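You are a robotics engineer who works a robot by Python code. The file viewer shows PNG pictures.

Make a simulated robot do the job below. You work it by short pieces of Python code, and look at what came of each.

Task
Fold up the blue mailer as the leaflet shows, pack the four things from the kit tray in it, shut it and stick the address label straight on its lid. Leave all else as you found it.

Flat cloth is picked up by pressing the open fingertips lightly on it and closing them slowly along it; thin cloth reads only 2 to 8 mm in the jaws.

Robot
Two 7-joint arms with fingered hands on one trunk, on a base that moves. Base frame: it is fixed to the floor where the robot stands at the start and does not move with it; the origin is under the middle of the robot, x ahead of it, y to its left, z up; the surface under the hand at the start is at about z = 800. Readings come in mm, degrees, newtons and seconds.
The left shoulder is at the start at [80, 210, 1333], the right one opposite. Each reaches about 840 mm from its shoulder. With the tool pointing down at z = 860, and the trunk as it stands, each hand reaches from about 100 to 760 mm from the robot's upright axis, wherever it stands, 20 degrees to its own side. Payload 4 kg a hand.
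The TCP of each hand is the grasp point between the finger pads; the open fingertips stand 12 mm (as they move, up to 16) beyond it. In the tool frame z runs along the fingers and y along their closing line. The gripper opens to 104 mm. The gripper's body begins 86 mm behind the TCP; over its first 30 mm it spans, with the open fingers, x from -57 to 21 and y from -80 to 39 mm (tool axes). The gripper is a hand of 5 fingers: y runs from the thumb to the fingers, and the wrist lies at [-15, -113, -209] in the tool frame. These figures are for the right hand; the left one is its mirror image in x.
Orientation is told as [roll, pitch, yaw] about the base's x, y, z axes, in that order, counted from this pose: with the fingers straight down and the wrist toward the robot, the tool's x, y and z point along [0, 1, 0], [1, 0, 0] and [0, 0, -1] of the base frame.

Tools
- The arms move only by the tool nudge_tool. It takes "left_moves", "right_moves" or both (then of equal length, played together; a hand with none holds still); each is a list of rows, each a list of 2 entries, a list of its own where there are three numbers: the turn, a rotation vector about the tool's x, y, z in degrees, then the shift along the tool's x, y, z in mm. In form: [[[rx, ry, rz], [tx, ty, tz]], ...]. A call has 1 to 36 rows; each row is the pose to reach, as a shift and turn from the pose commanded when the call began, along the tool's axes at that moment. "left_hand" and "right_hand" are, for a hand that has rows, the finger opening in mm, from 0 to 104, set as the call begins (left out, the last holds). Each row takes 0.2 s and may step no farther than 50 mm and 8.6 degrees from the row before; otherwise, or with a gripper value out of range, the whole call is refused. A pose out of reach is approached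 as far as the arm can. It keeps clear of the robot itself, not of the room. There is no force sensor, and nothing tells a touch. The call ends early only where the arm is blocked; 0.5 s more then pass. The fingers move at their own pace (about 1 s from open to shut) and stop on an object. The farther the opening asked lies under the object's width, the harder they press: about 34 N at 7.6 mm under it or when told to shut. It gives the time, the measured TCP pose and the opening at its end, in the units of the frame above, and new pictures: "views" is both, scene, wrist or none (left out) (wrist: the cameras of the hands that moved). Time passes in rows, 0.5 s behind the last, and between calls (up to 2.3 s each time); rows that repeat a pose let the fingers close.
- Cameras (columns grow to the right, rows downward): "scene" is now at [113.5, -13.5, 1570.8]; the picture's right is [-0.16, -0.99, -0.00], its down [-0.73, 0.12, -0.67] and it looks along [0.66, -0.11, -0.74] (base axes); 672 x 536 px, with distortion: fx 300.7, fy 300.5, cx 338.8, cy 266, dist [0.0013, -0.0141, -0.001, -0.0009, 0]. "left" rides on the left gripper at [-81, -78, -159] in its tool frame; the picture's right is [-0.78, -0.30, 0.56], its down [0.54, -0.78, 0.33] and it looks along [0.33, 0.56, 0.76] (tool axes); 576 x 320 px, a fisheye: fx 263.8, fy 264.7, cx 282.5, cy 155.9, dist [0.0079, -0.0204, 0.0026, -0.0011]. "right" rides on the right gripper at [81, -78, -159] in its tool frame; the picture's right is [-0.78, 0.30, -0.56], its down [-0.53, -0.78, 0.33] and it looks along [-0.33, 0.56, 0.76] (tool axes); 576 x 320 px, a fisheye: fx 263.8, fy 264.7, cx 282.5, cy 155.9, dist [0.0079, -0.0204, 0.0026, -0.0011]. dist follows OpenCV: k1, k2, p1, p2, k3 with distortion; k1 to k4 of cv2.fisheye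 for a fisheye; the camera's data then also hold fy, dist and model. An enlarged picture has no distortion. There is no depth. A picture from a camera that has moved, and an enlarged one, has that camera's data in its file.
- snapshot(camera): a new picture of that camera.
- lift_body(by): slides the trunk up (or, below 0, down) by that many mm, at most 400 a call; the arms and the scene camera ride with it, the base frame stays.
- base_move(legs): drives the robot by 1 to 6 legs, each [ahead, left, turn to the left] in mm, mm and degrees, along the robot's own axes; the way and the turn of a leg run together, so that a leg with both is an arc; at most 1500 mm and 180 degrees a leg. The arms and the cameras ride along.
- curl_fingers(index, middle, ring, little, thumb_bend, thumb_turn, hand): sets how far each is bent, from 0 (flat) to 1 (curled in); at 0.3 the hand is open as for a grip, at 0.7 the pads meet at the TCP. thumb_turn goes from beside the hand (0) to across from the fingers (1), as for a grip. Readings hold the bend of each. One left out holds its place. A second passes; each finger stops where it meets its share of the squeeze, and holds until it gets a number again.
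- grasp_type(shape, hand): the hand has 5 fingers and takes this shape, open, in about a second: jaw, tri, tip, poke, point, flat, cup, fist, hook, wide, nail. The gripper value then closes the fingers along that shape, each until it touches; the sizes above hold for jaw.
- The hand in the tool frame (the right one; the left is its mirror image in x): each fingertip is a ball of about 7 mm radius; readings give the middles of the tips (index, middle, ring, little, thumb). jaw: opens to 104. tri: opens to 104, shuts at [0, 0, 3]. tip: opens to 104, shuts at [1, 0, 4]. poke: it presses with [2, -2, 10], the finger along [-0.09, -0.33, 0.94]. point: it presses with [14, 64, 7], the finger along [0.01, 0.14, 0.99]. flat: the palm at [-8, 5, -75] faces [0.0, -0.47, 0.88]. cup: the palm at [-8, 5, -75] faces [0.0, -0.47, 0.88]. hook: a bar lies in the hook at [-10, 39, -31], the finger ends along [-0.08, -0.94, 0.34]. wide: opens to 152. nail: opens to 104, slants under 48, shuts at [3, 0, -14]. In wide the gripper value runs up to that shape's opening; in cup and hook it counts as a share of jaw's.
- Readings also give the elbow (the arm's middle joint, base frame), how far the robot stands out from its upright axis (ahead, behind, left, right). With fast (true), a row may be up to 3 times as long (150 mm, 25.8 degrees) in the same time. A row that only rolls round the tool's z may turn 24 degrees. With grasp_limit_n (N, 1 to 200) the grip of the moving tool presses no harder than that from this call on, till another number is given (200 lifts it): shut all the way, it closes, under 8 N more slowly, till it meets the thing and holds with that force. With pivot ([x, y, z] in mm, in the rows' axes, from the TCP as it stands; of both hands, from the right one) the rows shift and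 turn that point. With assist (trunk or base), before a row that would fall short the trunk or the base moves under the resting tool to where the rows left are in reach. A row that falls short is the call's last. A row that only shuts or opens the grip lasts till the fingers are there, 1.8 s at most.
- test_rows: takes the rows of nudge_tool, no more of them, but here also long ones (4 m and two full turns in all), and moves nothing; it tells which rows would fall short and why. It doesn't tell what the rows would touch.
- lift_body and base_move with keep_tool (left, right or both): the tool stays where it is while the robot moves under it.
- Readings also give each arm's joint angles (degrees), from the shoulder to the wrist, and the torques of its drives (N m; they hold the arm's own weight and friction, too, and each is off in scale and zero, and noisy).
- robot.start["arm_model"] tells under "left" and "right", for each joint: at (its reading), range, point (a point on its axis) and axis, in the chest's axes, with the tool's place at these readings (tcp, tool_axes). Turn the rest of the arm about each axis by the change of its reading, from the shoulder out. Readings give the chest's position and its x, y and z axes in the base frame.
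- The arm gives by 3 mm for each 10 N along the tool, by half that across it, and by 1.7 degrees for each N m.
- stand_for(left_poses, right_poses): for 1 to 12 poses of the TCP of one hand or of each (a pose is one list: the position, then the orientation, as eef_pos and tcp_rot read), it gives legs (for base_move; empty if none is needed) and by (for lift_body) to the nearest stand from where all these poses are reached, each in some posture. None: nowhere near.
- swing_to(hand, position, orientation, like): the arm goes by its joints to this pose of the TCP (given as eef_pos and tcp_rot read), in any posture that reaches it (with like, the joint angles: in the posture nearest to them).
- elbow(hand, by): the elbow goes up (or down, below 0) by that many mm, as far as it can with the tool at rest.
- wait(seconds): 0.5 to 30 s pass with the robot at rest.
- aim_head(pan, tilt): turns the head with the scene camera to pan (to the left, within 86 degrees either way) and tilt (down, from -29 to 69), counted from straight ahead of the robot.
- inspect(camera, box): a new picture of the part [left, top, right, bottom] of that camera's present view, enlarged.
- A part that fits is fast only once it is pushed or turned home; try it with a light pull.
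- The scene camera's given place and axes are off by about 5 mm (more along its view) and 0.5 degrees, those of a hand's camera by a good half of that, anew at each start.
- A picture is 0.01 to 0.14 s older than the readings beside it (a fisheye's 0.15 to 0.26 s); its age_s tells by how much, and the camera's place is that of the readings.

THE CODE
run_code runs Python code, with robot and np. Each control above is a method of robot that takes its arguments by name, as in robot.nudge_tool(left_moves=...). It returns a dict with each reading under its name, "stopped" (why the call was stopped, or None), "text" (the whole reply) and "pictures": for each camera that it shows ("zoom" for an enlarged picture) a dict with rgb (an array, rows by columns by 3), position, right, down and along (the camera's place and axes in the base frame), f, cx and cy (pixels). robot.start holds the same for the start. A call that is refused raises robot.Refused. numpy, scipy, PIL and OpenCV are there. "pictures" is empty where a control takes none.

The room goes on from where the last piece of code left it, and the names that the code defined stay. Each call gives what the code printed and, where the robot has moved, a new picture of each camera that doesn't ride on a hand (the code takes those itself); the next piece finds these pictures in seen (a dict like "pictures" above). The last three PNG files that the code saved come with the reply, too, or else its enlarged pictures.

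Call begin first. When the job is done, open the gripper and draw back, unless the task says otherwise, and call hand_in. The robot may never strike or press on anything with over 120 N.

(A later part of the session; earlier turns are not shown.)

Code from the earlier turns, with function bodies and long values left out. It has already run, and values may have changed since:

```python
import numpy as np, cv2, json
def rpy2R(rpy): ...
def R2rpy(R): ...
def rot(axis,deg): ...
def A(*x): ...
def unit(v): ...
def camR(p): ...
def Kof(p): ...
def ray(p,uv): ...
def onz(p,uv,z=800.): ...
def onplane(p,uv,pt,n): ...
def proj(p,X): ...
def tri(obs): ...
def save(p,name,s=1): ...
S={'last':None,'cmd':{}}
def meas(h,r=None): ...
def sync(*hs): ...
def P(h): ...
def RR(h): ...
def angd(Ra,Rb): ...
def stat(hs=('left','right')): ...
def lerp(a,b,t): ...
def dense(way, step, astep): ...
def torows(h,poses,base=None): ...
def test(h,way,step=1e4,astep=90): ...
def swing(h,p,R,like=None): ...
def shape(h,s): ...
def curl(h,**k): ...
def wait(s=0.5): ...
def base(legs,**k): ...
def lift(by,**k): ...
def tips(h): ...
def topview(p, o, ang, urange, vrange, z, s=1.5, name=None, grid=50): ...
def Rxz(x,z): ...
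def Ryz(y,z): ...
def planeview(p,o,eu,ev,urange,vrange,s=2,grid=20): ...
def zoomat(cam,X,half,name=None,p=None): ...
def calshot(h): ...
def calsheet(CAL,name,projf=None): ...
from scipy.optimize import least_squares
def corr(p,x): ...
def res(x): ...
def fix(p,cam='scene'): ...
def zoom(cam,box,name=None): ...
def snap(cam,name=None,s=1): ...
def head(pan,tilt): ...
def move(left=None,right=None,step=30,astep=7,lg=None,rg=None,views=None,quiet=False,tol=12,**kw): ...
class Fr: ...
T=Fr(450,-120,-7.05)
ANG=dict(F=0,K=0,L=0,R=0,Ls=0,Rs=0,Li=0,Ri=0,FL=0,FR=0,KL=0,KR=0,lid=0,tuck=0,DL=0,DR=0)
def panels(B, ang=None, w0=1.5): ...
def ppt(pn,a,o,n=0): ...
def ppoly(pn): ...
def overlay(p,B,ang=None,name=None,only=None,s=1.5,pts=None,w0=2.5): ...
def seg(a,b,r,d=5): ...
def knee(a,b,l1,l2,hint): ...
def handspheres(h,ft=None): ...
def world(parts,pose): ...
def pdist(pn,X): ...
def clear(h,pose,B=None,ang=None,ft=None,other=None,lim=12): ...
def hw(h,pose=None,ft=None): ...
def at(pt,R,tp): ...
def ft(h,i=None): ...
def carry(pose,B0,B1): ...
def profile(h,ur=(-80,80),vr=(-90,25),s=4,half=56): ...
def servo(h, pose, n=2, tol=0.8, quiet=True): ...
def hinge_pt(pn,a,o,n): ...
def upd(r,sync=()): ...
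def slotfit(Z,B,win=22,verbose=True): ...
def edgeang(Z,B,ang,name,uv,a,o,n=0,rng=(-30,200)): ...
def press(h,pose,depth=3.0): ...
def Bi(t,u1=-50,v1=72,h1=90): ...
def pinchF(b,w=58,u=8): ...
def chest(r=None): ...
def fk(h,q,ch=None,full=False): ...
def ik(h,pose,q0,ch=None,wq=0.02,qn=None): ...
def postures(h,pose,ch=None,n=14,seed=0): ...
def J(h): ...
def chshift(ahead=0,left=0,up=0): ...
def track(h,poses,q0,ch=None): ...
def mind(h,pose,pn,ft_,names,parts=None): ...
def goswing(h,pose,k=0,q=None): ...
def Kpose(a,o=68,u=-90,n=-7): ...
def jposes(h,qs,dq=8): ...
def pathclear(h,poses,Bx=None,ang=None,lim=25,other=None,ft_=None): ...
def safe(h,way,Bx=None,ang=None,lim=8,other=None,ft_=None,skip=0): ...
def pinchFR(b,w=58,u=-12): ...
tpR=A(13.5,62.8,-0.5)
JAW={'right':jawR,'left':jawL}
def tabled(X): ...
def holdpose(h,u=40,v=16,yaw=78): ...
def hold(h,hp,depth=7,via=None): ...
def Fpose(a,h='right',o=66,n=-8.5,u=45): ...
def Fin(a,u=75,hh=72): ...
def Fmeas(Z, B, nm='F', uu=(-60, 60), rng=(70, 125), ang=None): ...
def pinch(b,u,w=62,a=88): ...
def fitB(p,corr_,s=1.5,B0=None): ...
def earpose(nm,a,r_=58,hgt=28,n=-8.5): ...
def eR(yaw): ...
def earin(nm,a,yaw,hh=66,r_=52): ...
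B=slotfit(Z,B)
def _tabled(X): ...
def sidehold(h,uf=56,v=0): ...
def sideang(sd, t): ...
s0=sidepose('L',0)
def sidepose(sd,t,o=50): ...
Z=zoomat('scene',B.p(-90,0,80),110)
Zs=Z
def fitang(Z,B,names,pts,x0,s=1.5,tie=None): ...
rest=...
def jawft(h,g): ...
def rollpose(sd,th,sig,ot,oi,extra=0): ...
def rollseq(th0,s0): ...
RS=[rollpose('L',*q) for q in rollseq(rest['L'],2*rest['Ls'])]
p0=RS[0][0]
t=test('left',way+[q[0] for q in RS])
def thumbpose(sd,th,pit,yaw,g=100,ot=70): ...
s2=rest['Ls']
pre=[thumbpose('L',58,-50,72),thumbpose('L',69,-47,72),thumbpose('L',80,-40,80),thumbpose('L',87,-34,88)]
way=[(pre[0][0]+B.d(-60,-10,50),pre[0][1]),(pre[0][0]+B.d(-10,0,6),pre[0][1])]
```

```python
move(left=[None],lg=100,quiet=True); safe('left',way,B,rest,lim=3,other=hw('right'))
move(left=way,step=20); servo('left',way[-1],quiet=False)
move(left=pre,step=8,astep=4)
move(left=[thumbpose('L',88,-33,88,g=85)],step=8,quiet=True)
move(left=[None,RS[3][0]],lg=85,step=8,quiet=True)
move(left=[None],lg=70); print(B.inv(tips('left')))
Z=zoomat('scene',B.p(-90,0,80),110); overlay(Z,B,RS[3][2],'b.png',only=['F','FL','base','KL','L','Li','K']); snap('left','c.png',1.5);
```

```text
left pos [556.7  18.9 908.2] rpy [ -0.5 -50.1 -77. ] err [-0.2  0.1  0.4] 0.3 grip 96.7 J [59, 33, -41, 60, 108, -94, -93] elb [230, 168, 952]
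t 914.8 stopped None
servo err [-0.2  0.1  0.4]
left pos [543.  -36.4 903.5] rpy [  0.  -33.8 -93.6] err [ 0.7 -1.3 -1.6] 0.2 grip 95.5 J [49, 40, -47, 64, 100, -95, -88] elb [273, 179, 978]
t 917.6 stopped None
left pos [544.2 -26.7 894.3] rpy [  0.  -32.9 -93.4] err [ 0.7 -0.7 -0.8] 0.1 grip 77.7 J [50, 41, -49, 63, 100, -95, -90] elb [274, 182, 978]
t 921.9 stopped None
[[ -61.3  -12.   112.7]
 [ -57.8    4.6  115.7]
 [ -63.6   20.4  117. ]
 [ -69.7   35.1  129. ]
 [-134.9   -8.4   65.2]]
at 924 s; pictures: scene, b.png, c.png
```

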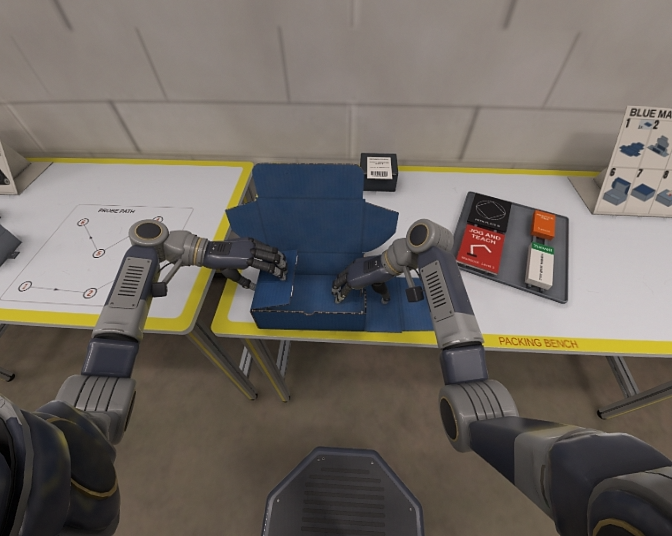

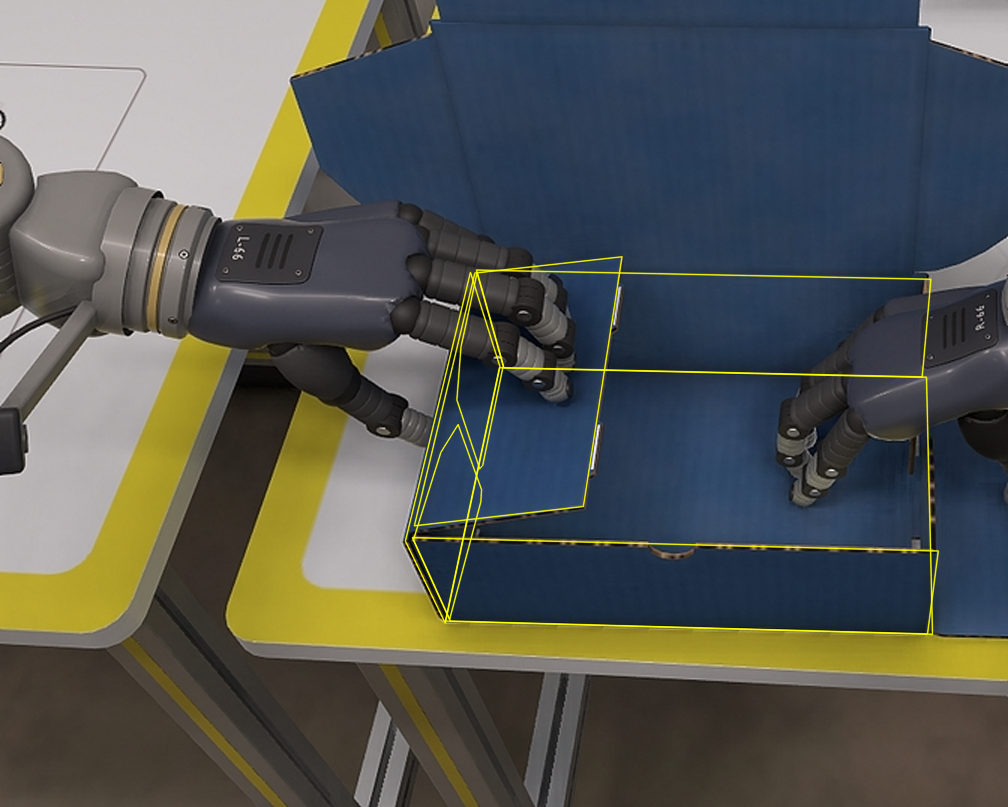

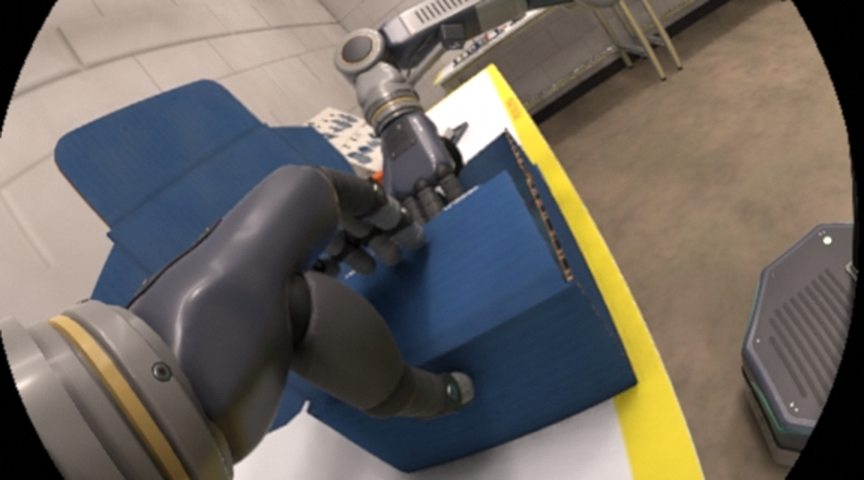

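```python
r=wait(0.5); print(r['left_grip_width'],ft('left')[[0,1,4]])
def rollstep(sd,k,RS):
    h='right' if sd=='R' else 'left'; ps,g,ang=RS[k]
    move(**{h:[ps]},step=6,astep=4,quiet=True)
    r=move(**{h:[None,None]},quiet=True,**{('lg' if h=='left' else 'rg'):float(g)})
    t=B.inv(tips(h)); print(k,'g',round(g,1),r[h+'_grip_width'],'thumb',t[4],'idx',t[0],'mid',t[1],'err',B.inv(meas(h)[0])-B.inv(P(h)))
for k in (4,5,6,7): rollstep('L',k,RS)
Z=zoomat('scene',B.p(-90,0,80),110); overlay(Z,B,RS[7][2],'b.png',only=['F','FL','base','KL','L','Li','K']); snap('left','c.png',1.5); snap('right','a.png',1.5);
```

```text
69.9 [[ -6.   42.1   4.1]
 [ 11.6  41.6   3.7]
 [ -0.7 -42.9   2.5]]
4 g 63.6 54.5 thumb [-131.1   -7.7   65.6] idx [-64.4 -11.9  81.8] mid [-61.8   5.9  82.7] err [-1.1  1.5 -2.7]
5 g 56.4 54.7 thumb [-132.3   -8.3   60. ] idx [-63.3 -11.1  63.7] mid [-60.9   5.1  63.6] err [ 0.3  1.1 -1.7]
6 g 47.5 45.3 thumb [-131.9   -5.4   54.2] idx [-75.7  -9.9  52.2] mid [-74.4   6.7  53.2] err [-2.4  2.6 -1. ]
7 g 37.8 36.5 thumb [-131.5   -6.4   47.4] idx [-82.9 -11.8  43. ] mid [-81.9   5.5  42.3] err [-1.   2.1 -1.1]
at 941 s; pictures: scene, b.png, c.png, a.png
```

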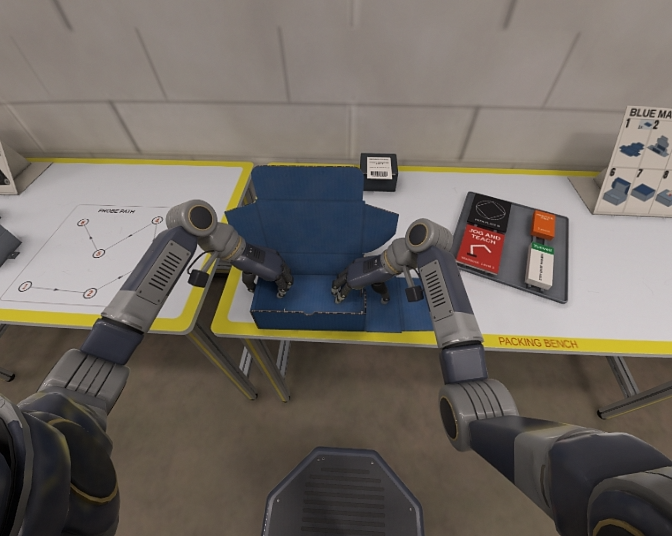

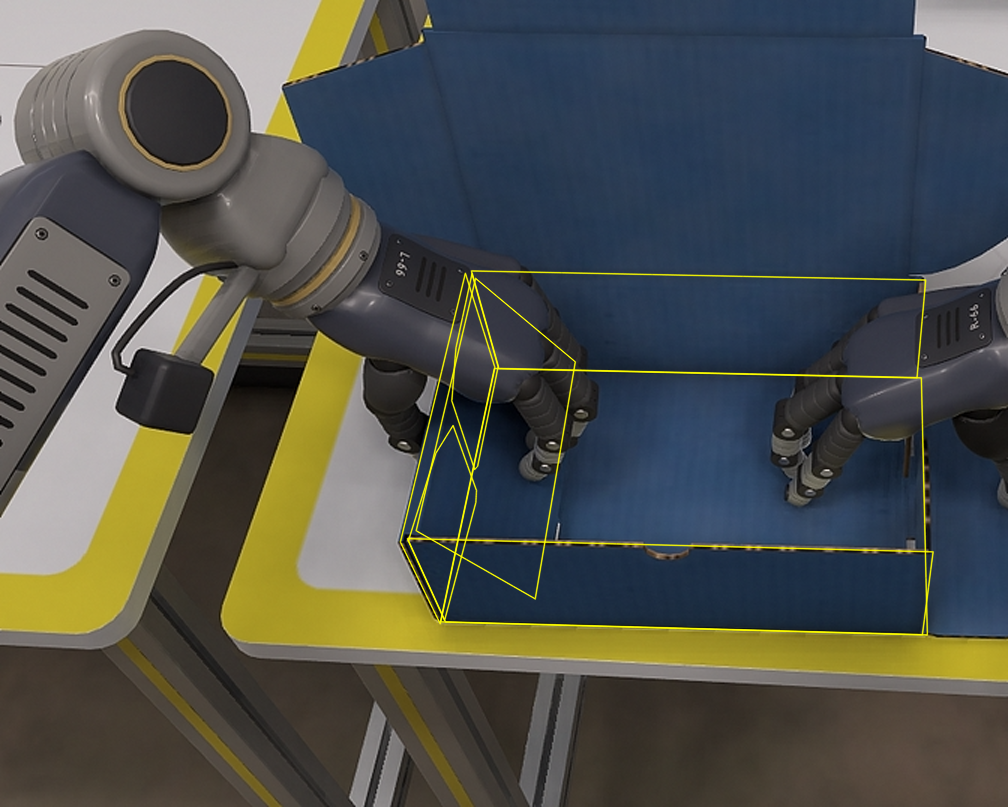

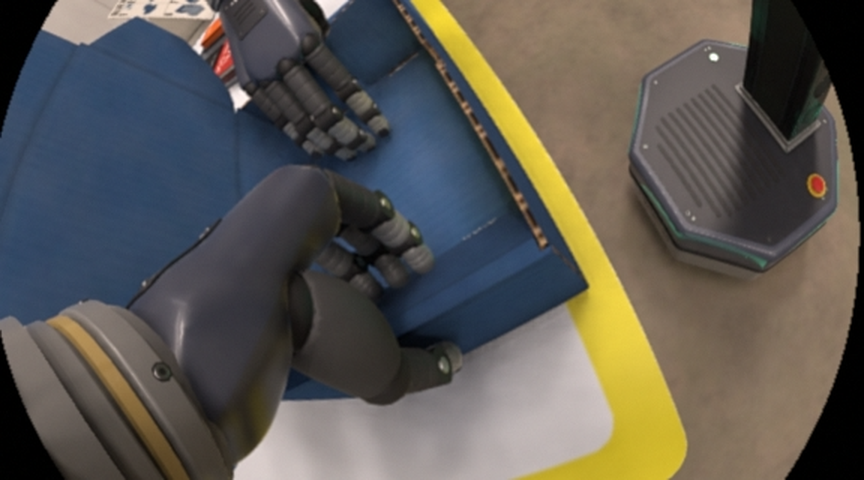

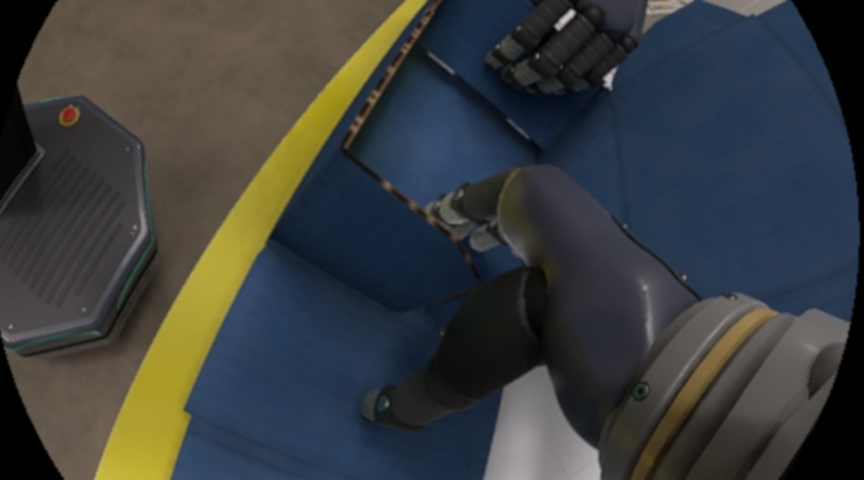

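```python
for k in (8,9): rollstep('L',k,RS)
zoomat('right',B.p(-105,0,20),70,'a.png')
for k in (10,11): rollstep('L',k,RS)
zoomat('right',B.p(-105,0,20),70,'b.png')
Z=zoomat('scene',B.p(-90,0,60),80); overlay(Z,B,RS[11][2],'c.png',only=['F','base','L','Li','K']);
```

```text
8 g 28.6 29.7 thumb [-132.4   -6.3   41.7] idx [-93.3 -11.1  38.7] mid [-92.4   5.5  38.7] err [-2.5  2.5 -2.4]
9 g 20.7 22.8 thumb [-133.1   -7.4   38.1] idx [-97.8 -11.3  37. ] mid [-97.9   5.7  35.7] err [-1.7  2.2 -1.3]
10 g 14.7 18.9 thumb [-132.6   -7.2   38.2] idx [-100.9  -12.2   36.7] mid [-99.8   6.5  36.6] err [-0.3  1.7 -0.1]
11 g 9.5 18.1 thumb [-131.6   -6.1   37.7] idx [-100.3  -10.6   35.1] mid [-99.4   6.4  35.3] err [3.3 2.8 0.5]
at 956 s; pictures: scene, a.png, b.png, c.png
```

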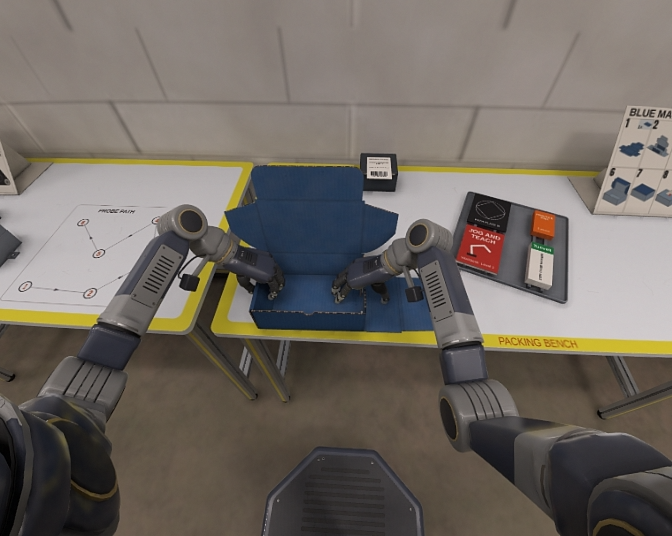

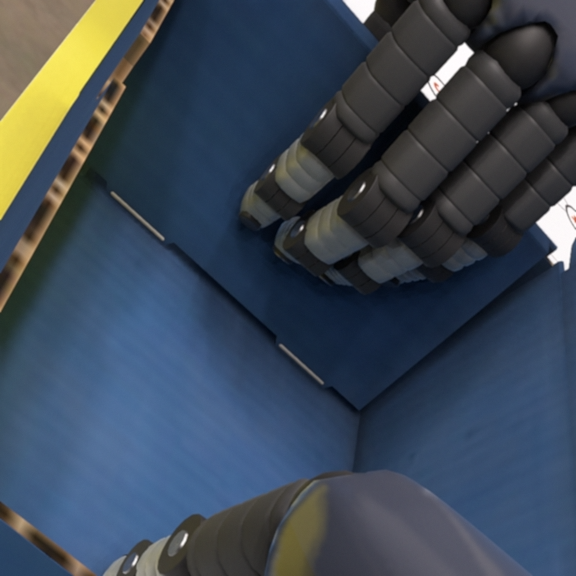

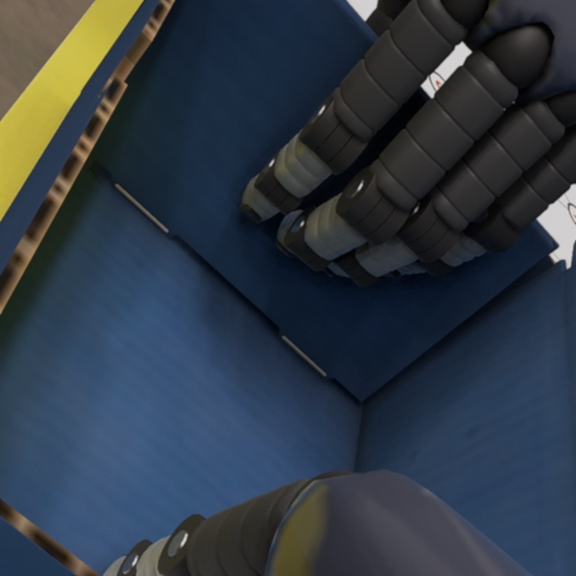

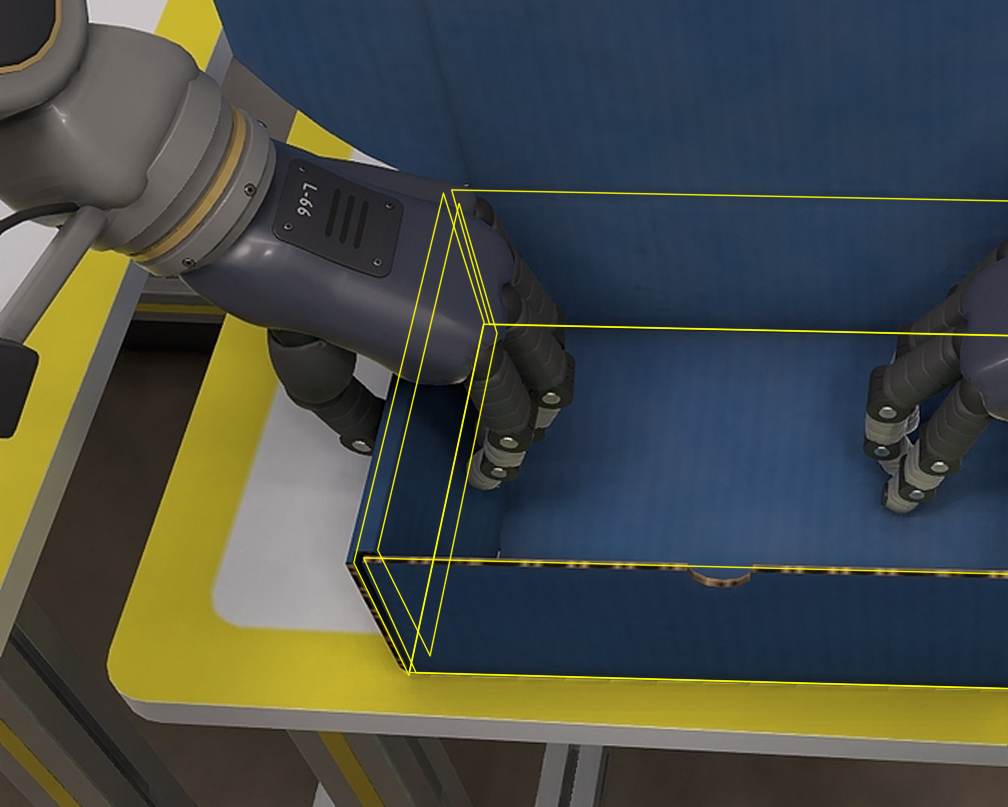

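```python
Zr=zoomat('right',B.p(-105,0,5),45); 
im=overlay(Zr,B,RS[11][2],s=1.6,only=['base','Li'],pts=[B.p(u,v,3) for u in (-117,-110,-103,-96) for v in (-58,-26,26,58)]); save(im,'a.png')
print(S['last']['left_joint torques'],S['last']['right_joint torques'],B.inv(tips('right'))[1])
```

```text
[1.81, 9.35, 1.16, 1.55, -0.81, -0.76, 0.08] [0.39, 3.72, 0.08, 1.19, -1.09, -0.03, -0.08] [52.8 14.6 11.3]
at 959 s; pictures: a.png
```

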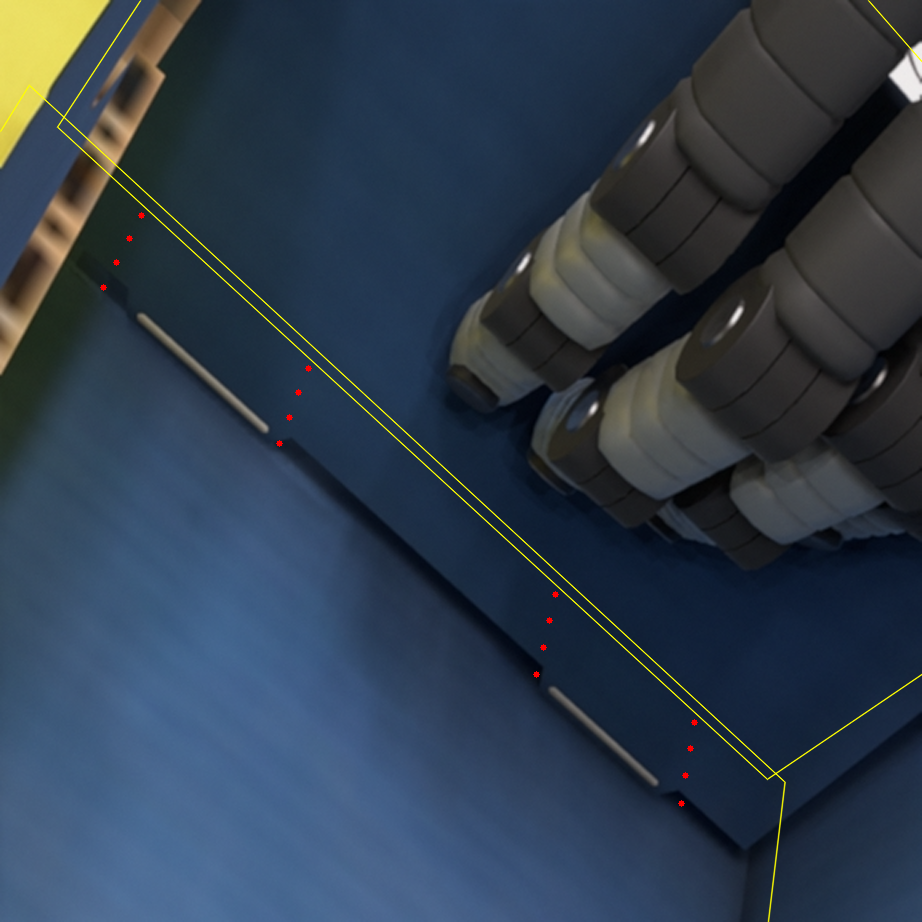

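```python
def pinchS(sd,u,w,pit,v=-8):
    sg=1 if sd=='R' else -1; return (B.p(sg*u,v,w),B.R(0,pit,sg*88))
move(left=[pinchS('L',114,39,2)],step=4,quiet=True)
move(left=[None,None],lg=28,grasp_limit_n=200,quiet=True); print(S['last']['left_grip_width'],B.inv(tips('left'))[[0,1,4]])
move(left=[pinchS('L',112,26,6)],step=5,quiet=True); print(B.inv(tips('left'))[[0,1,4]])
move(left=[None,pinchS('L',115,26,6),None,None],lg=0,step=3,quiet=True); print(S['last']['left_grip_width'],B.inv(tips('left'))[[0,1,4]])
def lookL(name):
    Zr=zoomat('right',B.p(-105,0,5),45); save(overlay(Zr,B,RS[11][2],s=1.4,only=['base','Li'],pts=[B.p(u,v,3) for u in (-117,-110,-103,-96) for v in (-58,-26,26,58)]),name)
lookL('a.png')
```

```text
26.4 [[ -93.2  -11.5   31.8]
 [ -92.9    5.8   31.9]
 [-135.9   -6.5   34.5]]
[[ -91.6  -11.1   18.4]
 [ -92.4    6.4   18.4]
 [-134.5   -6.    23.9]]
8.5 [[-107.2  -11.7   20.3]
 [-107.     4.6   19.4]
 [-125.8   -7.9   23.3]]
at 968 s; pictures: scene, a.png
```

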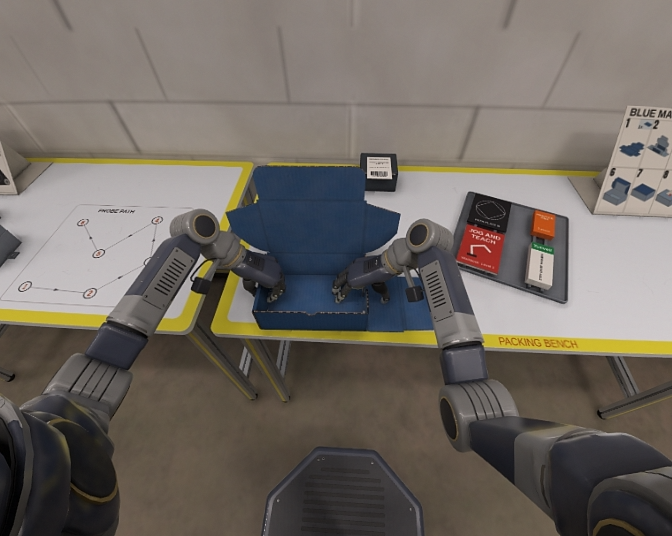

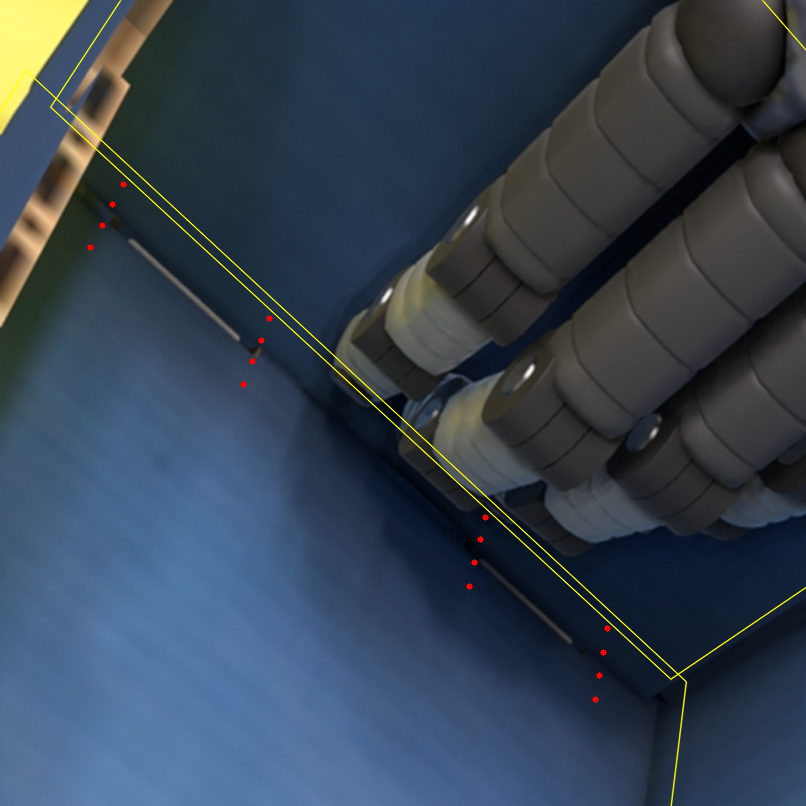

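```python
move(left=[None,None],lg=20,quiet=True); move(left=[None,None],lg=45,quiet=True); print(B.inv(tips('left'))[[0,1,4]])
lookL('a.png')
move(left=[(P('left')+A(0,0,95),None),(P('left')+B.d(-120,-20,130),B.R(0,-20,-70))],step=15,quiet=True); sync('left')
lookL('b.png')
Z=zoomat('scene',B.p(-60,0,50),80); overlay(Z,B,{'L':90,'Ls':90,'Li':90},'c.png',only=['F','base','K']);
```

```text
[[ -84.1  -11.3   16.3]
 [ -85.     5.8   16.2]
 [-145.9   -7.4   23.2]]
at 981 s; pictures: scene, a.png, b.png, c.png
```

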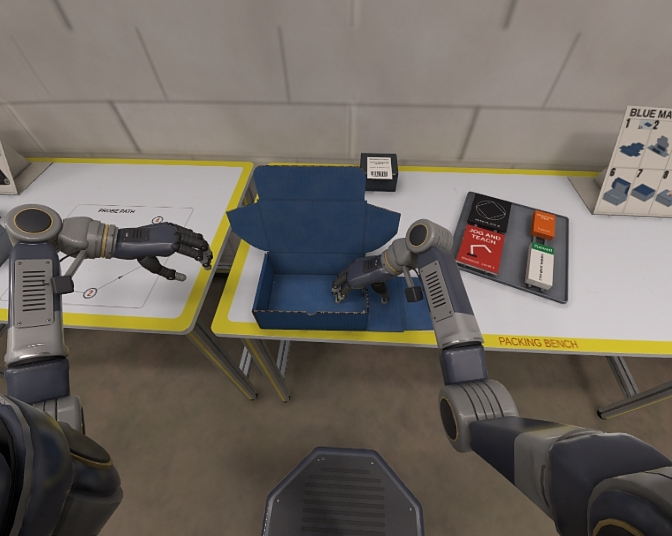

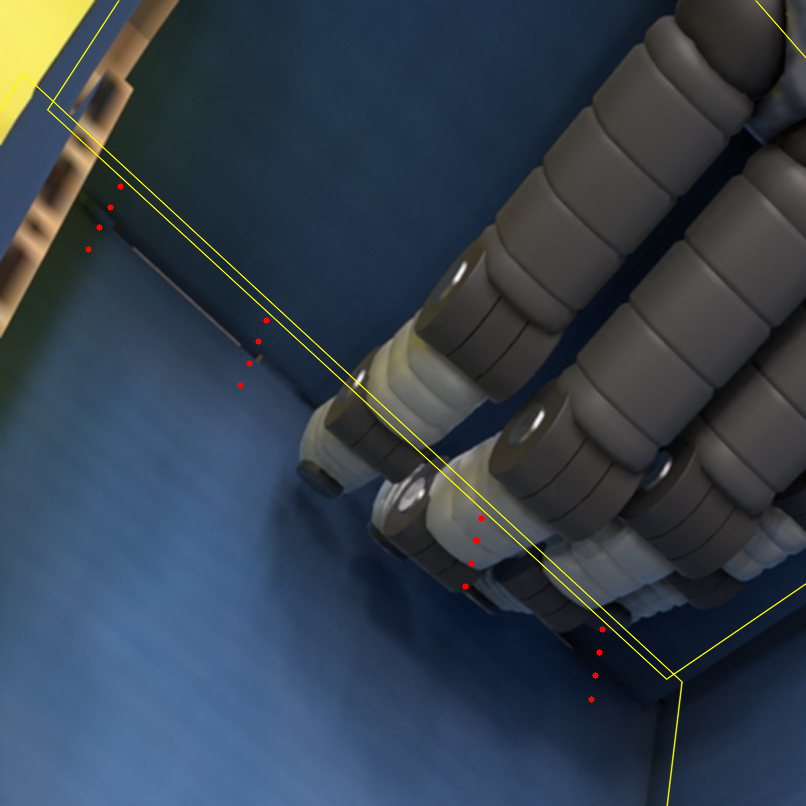

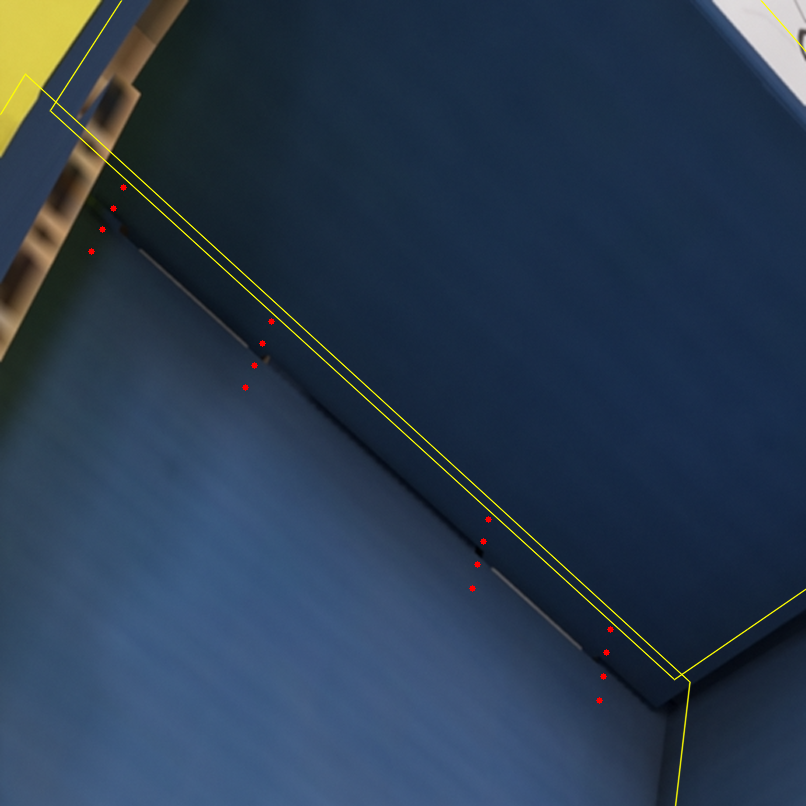

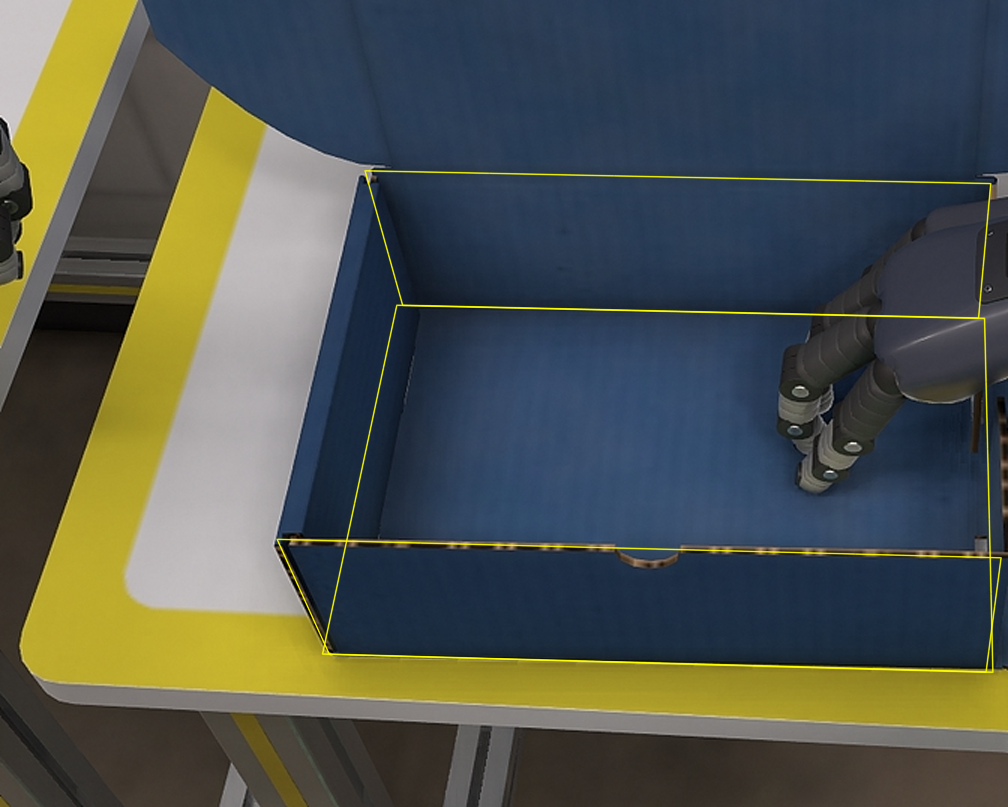

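```python
ANG.update(L=88.5,Ls=90,Li=90,FL=90,KL=90,K=89); B=B.sub(3,0,0)
move(right=[(P('right')+A(0,0,18),None),(P('right')+B.d(0,-10,120),None)],step=15,quiet=True); sync()
pp=pinch(B,20,a=90)
way=[(B.p(60,-60,150),B.R(0,0,45)),(pp[0]+A(0,0,60),pp[1])]; safe('right',way,B,lim=5,other=hw('left'))
move(right=way,rg=45,quiet=True); servo('right',(pp[0]+A(0,0,45),pp[1])); move(right=pp,step=15,quiet=True); servo('right',pp,quiet=False)
move(right=[None]*4,rg=0,grasp_limit_n=15,quiet=True)
move(right=[(P('right')+T.d(0,-57,0.5),None)],step=8)
move(right=[None]*3,rg=45,quiet=True); move(right=[(P('right')+A(0,0,60),None),(B.p(260,-110,170),B.R(0,-20,40))],step=20,quiet=True); sync()
B=T.sub(*(T.inv(B.o)[:2]+[0,-57]),B.h-T.h)
Z=zoomat('scene',B.p(50,0,30),120); overlay(Z,B,None,'a.png',only=['F','FR','KR','base','R','Ri','K']);
```

```text
servo err [ 0.7 -1.7  0.6]
right pos [ 401.7 -133.7  861. ] rpy [ 0.2 -0.2 -5.2] err [-1.2  0.8 -2.1] 0.1 grip 0.1 J [-44, 12, -16, 105, -28, -95, 51] elb [136, -351, 918]
t 997.8 stopped None
at 1004 s; pictures: scene, a.png
```

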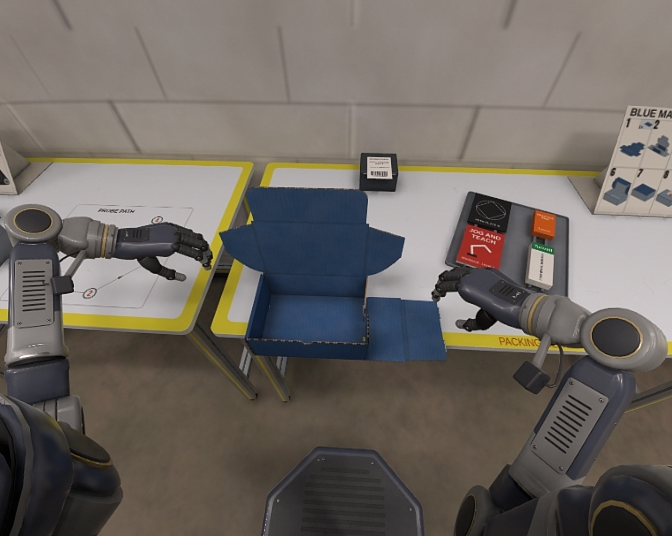

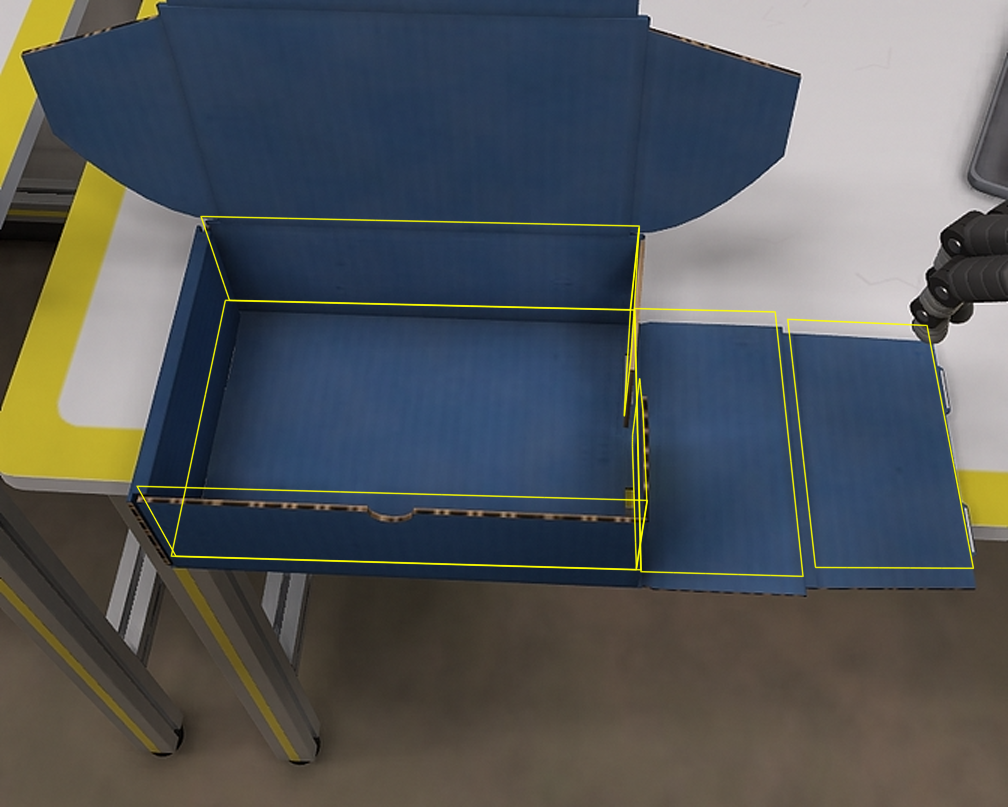

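```python
B=fitB(Z,[((295,74,3),(932,341)),((295,-74,3),(974,586)),((207,81,3),(783,326)),((207,-81,3),(806,592)),((-121,-80,85),(137,498))])
overlay(Z,B,None,'a.png',only=['F','FR','KR','base','R','Ri','K','lid','DL','DR','L'])
shape('right','point'); shape('left','jaw'); sync()
hp=sidehold('left',uf=56,v=6); print(clear('left',hp,B))
way=[(hp[0]+B.d(-60,-25,130),hp[1]),(hp[0]+B.d(0,-15,110),hp[1]),(hp[0]+A(0,0,12),hp[1])]; safe('left',way,B,lim=2,other=hw('right')); move(left=way,step=20,quiet=True); servo('left',(hp[0]+A(0,0,9),hp[1])); press('left',hp,10)
for t in (0,10,25,45,90,130,160,183): print(t,T.inv(sidepose('R',t)[0]+sidepose('R',t)[1]@tpR),clear('right',sidepose('R',t),B,sideang('R',t),other=hw('left'),lim=14))
s0=sidepose('R',0); way=[(s0[0]+T.d(0,-60,90),s0[1]),(s0[0]+T.d(0,-60,-10),s0[1]),(s0[0]+T.d(0,0,-10),s0[1])]
print(test('right',way+[sidepose('R',t) for t in (0,25,45,90,130,165,183)]))
```

```text
fit res [-0.6 -0.5 -1.   0.8  0.9 -1.   0.3  0.7  0.3 -0.1] Fr(T u=-1.2 v=28.9 h=0.73)
middle/base:-0 index/base:1 middle/table:2 thumb/table:3 ring/base:4 index/table:4 thumb/L:5
of
18
(0, 'little/DL:-5')
Traceback (most recent call last):
  File "code107", line 6, in <module>
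    way=[(hp[0]+B.d(-60,-25,130),hp[1]),(hp[0]+B.d(0,-15,110),hp[1]),(hp[0]+A(0,0,12),hp[1])]; safe('left',way,B,lim=2,other=hw('right')); move(left=way,step=20,quiet=True); servo('left',(hp[0]+A(0,0,9),hp[1])); press('left',hp,10)
                                                                                               ~~~~^^^^^^^^^^^^^^^^^^^^^^^^^^^^^^^^^^^^^^
  File "code51", line 4, in safe
    if bad: print('of',len(d),*bad[:12],sep='\n'); raise RuntimeError('path not clear')
                                                   ^^^^^^^^^^^^^^^^^^^^^^^^^^^^^^^^^^^^
RuntimeError: path not clear
at 1006 s; pictures: scene, a.png
```

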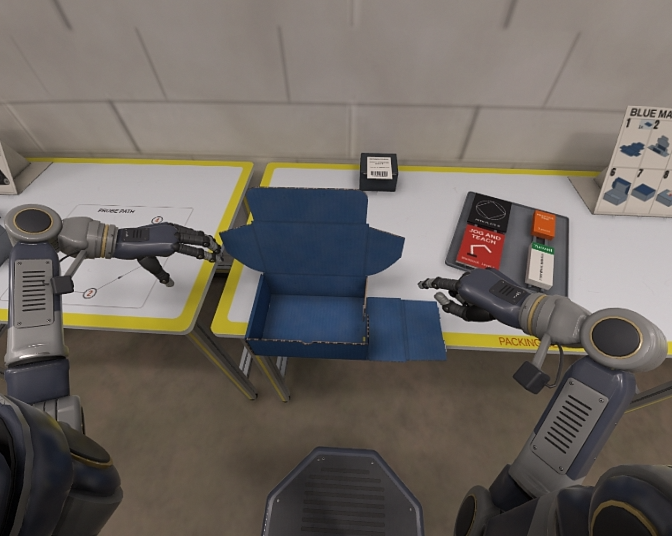

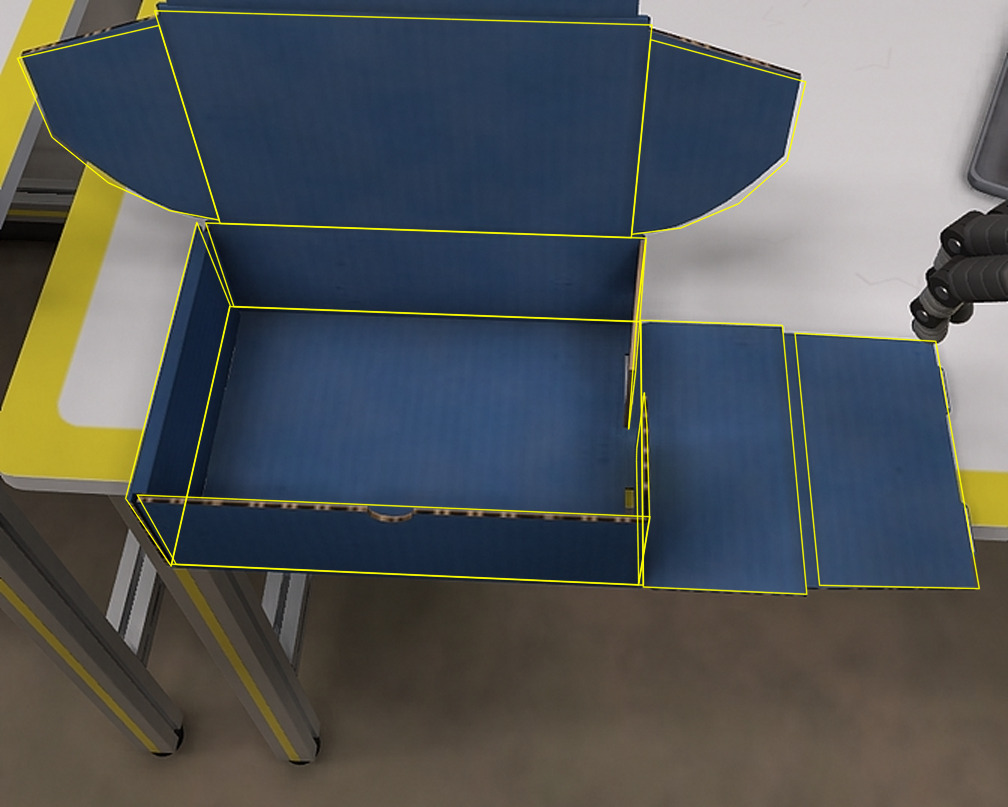

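```python
move(left=[(P('left')+B.d(-30,0,0),None),(P('left')+B.d(-35,-70,0),None)],step=15,quiet=True)
safe('left',way,B,lim=2,other=hw('right')); move(left=way,step=20,quiet=True)
Z=zoomat('scene',B.p(50,0,30),120); overlay(Z,B,None,'a.png',only=['F','FR','KR','base','R','Ri','K','DR'])
servo('left',(hp[0]+A(0,0,9),hp[1])); press('left',hp,10)
for t in (0,10,25,45,90,130,160,183): print(t,T.inv(sidepose('R',t)[0]+sidepose('R',t)[1]@tpR),clear('right',sidepose('R',t),B,sideang('R',t),other=hw('left'),lim=14))
s0=sidepose('R',0); way=[(s0[0]+T.d(0,-60,90),s0[1]),(s0[0]+T.d(0,-60,-10),s0[1]),(s0[0]+T.d(0,0,-10),s0[1])]
print(test('right',way+[sidepose('R',t) for t in (0,25,45,90,130,165,183)]))
```

```text
press left z 11.7 over cmd 7.8 tips [10.6 10.1 12.3 30.   7.6] [-1.08, 5.43, -0.72, 0.77, -0.93, -0.09, -0.11]
0 [264.  -25.7 -15.5] index/Ri:-3 index/table:12
10 [264.9 -25.2  17.5] index/Ri:-4
25 [253.6 -24.6  59. ] index/Ri:-3
45 [222.1 -23.1 104.5] index/Ri:-1
90 [107.5 -14.7 149.3] index/Ri:-0
130 [ 71.7  -0.1 126.1] index/Ri:-0
160 [57.8 -0.3 96.7] index/Ri:-0
183 [56.1 -0.3 70.2] index/Ri:-0
every row is in reach
right fingertips at the last pose, as now bent (base frame): [[441.0, -175.0, 871.0], [412.0, -236.0, 936.0], [421.0, -248.0, 942.0], [429.0, -257.0, 946.0], [418.0, -193.0, 902.0]]
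at 1015 s; pictures: scene, a.png
```

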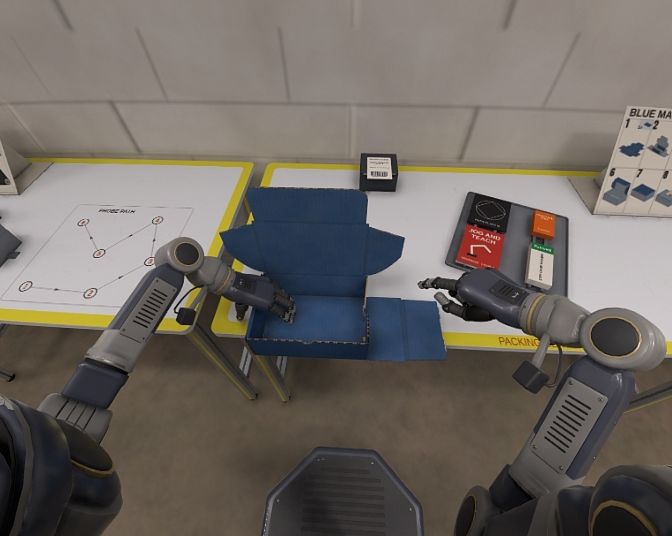

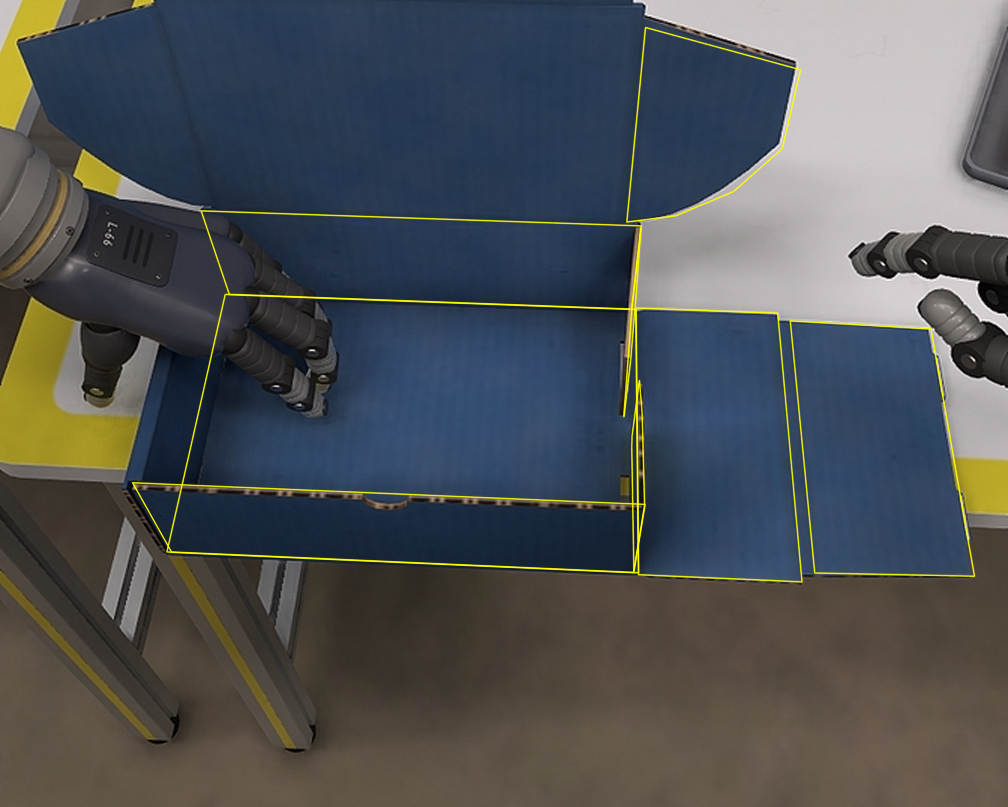

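```python
Z=snap('scene')
overlay(Z,B,ANG,'ov.png')
stat()
print(ANG)
import inspect as _i
```

```text
left pos [497.4  -9.2 811.7] rpy [  0.4  -1.4 -94.5] err [ 0.7 -0.2  7.8] 1.5 grip 100.4 J [62, 41, -75, 82, 77, -84, -78] elb [239, 212, 984]
right pos [ 407.4 -374.9  967.2] rpy [ -0.1 -19.7  34.2] err [-0.5 -0.1 -0.2] 0.1 grip 0.0 J [2, 2, 25, 129, 50, -98, -45] elb [91, -365, 913]
t 1015.1 stopped None
{'F': 91, 'K': 89, 'L': 88.5, 'R': 0, 'Ls': 90, 'Rs': 0, 'Li': 90, 'Ri': 0, 'FL': 90, 'FR': 90.5, 'KL': 90, 'KR': 94, 'lid': -1, 'tuck': 0, 'DL': 0, 'DR': 0}
at 1015 s; pictures: ov.png
```

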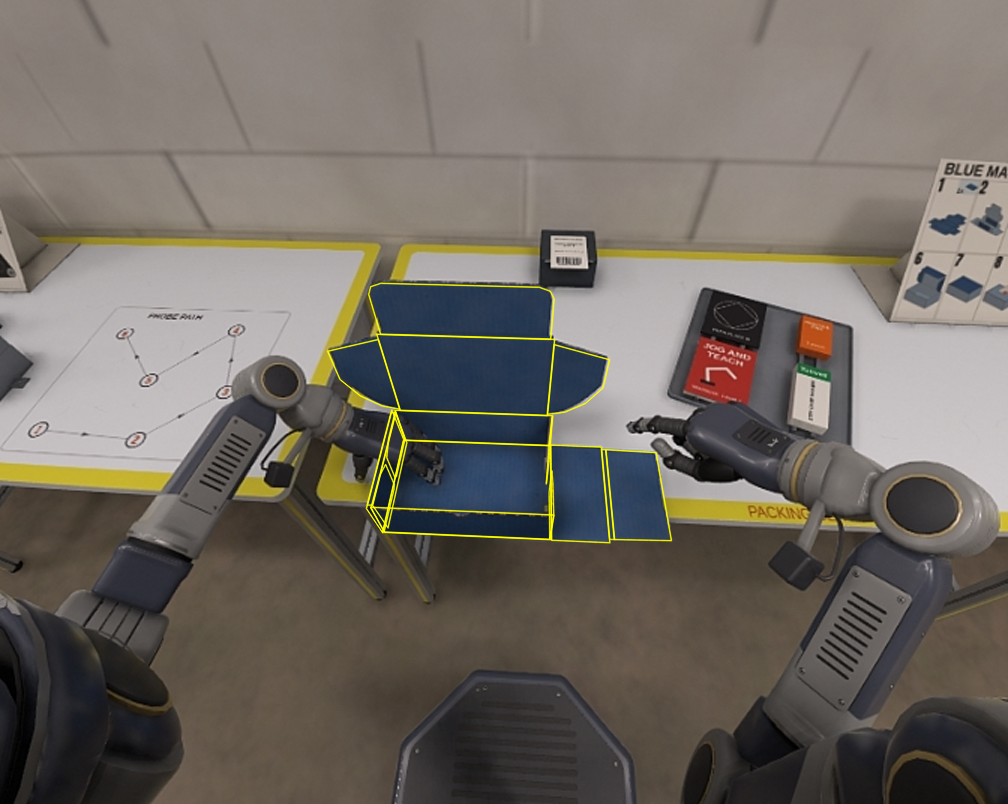

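```python
Z=zoomat('scene',B.p(110,0,40),60,'z1.png')
overlay(Z,B,ANG,'z2.png')
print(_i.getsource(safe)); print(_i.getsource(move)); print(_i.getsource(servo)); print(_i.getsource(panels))
```

```text
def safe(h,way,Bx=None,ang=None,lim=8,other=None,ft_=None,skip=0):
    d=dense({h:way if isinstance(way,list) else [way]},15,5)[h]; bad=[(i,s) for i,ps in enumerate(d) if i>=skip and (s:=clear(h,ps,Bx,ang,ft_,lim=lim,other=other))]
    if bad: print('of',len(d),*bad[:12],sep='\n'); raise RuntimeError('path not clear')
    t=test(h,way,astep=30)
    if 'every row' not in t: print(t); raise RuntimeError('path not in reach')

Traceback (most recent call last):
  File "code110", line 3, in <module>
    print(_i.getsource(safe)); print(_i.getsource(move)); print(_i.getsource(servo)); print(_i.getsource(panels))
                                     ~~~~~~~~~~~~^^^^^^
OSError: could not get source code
at 1015 s; pictures: z1.png, z2.png
```

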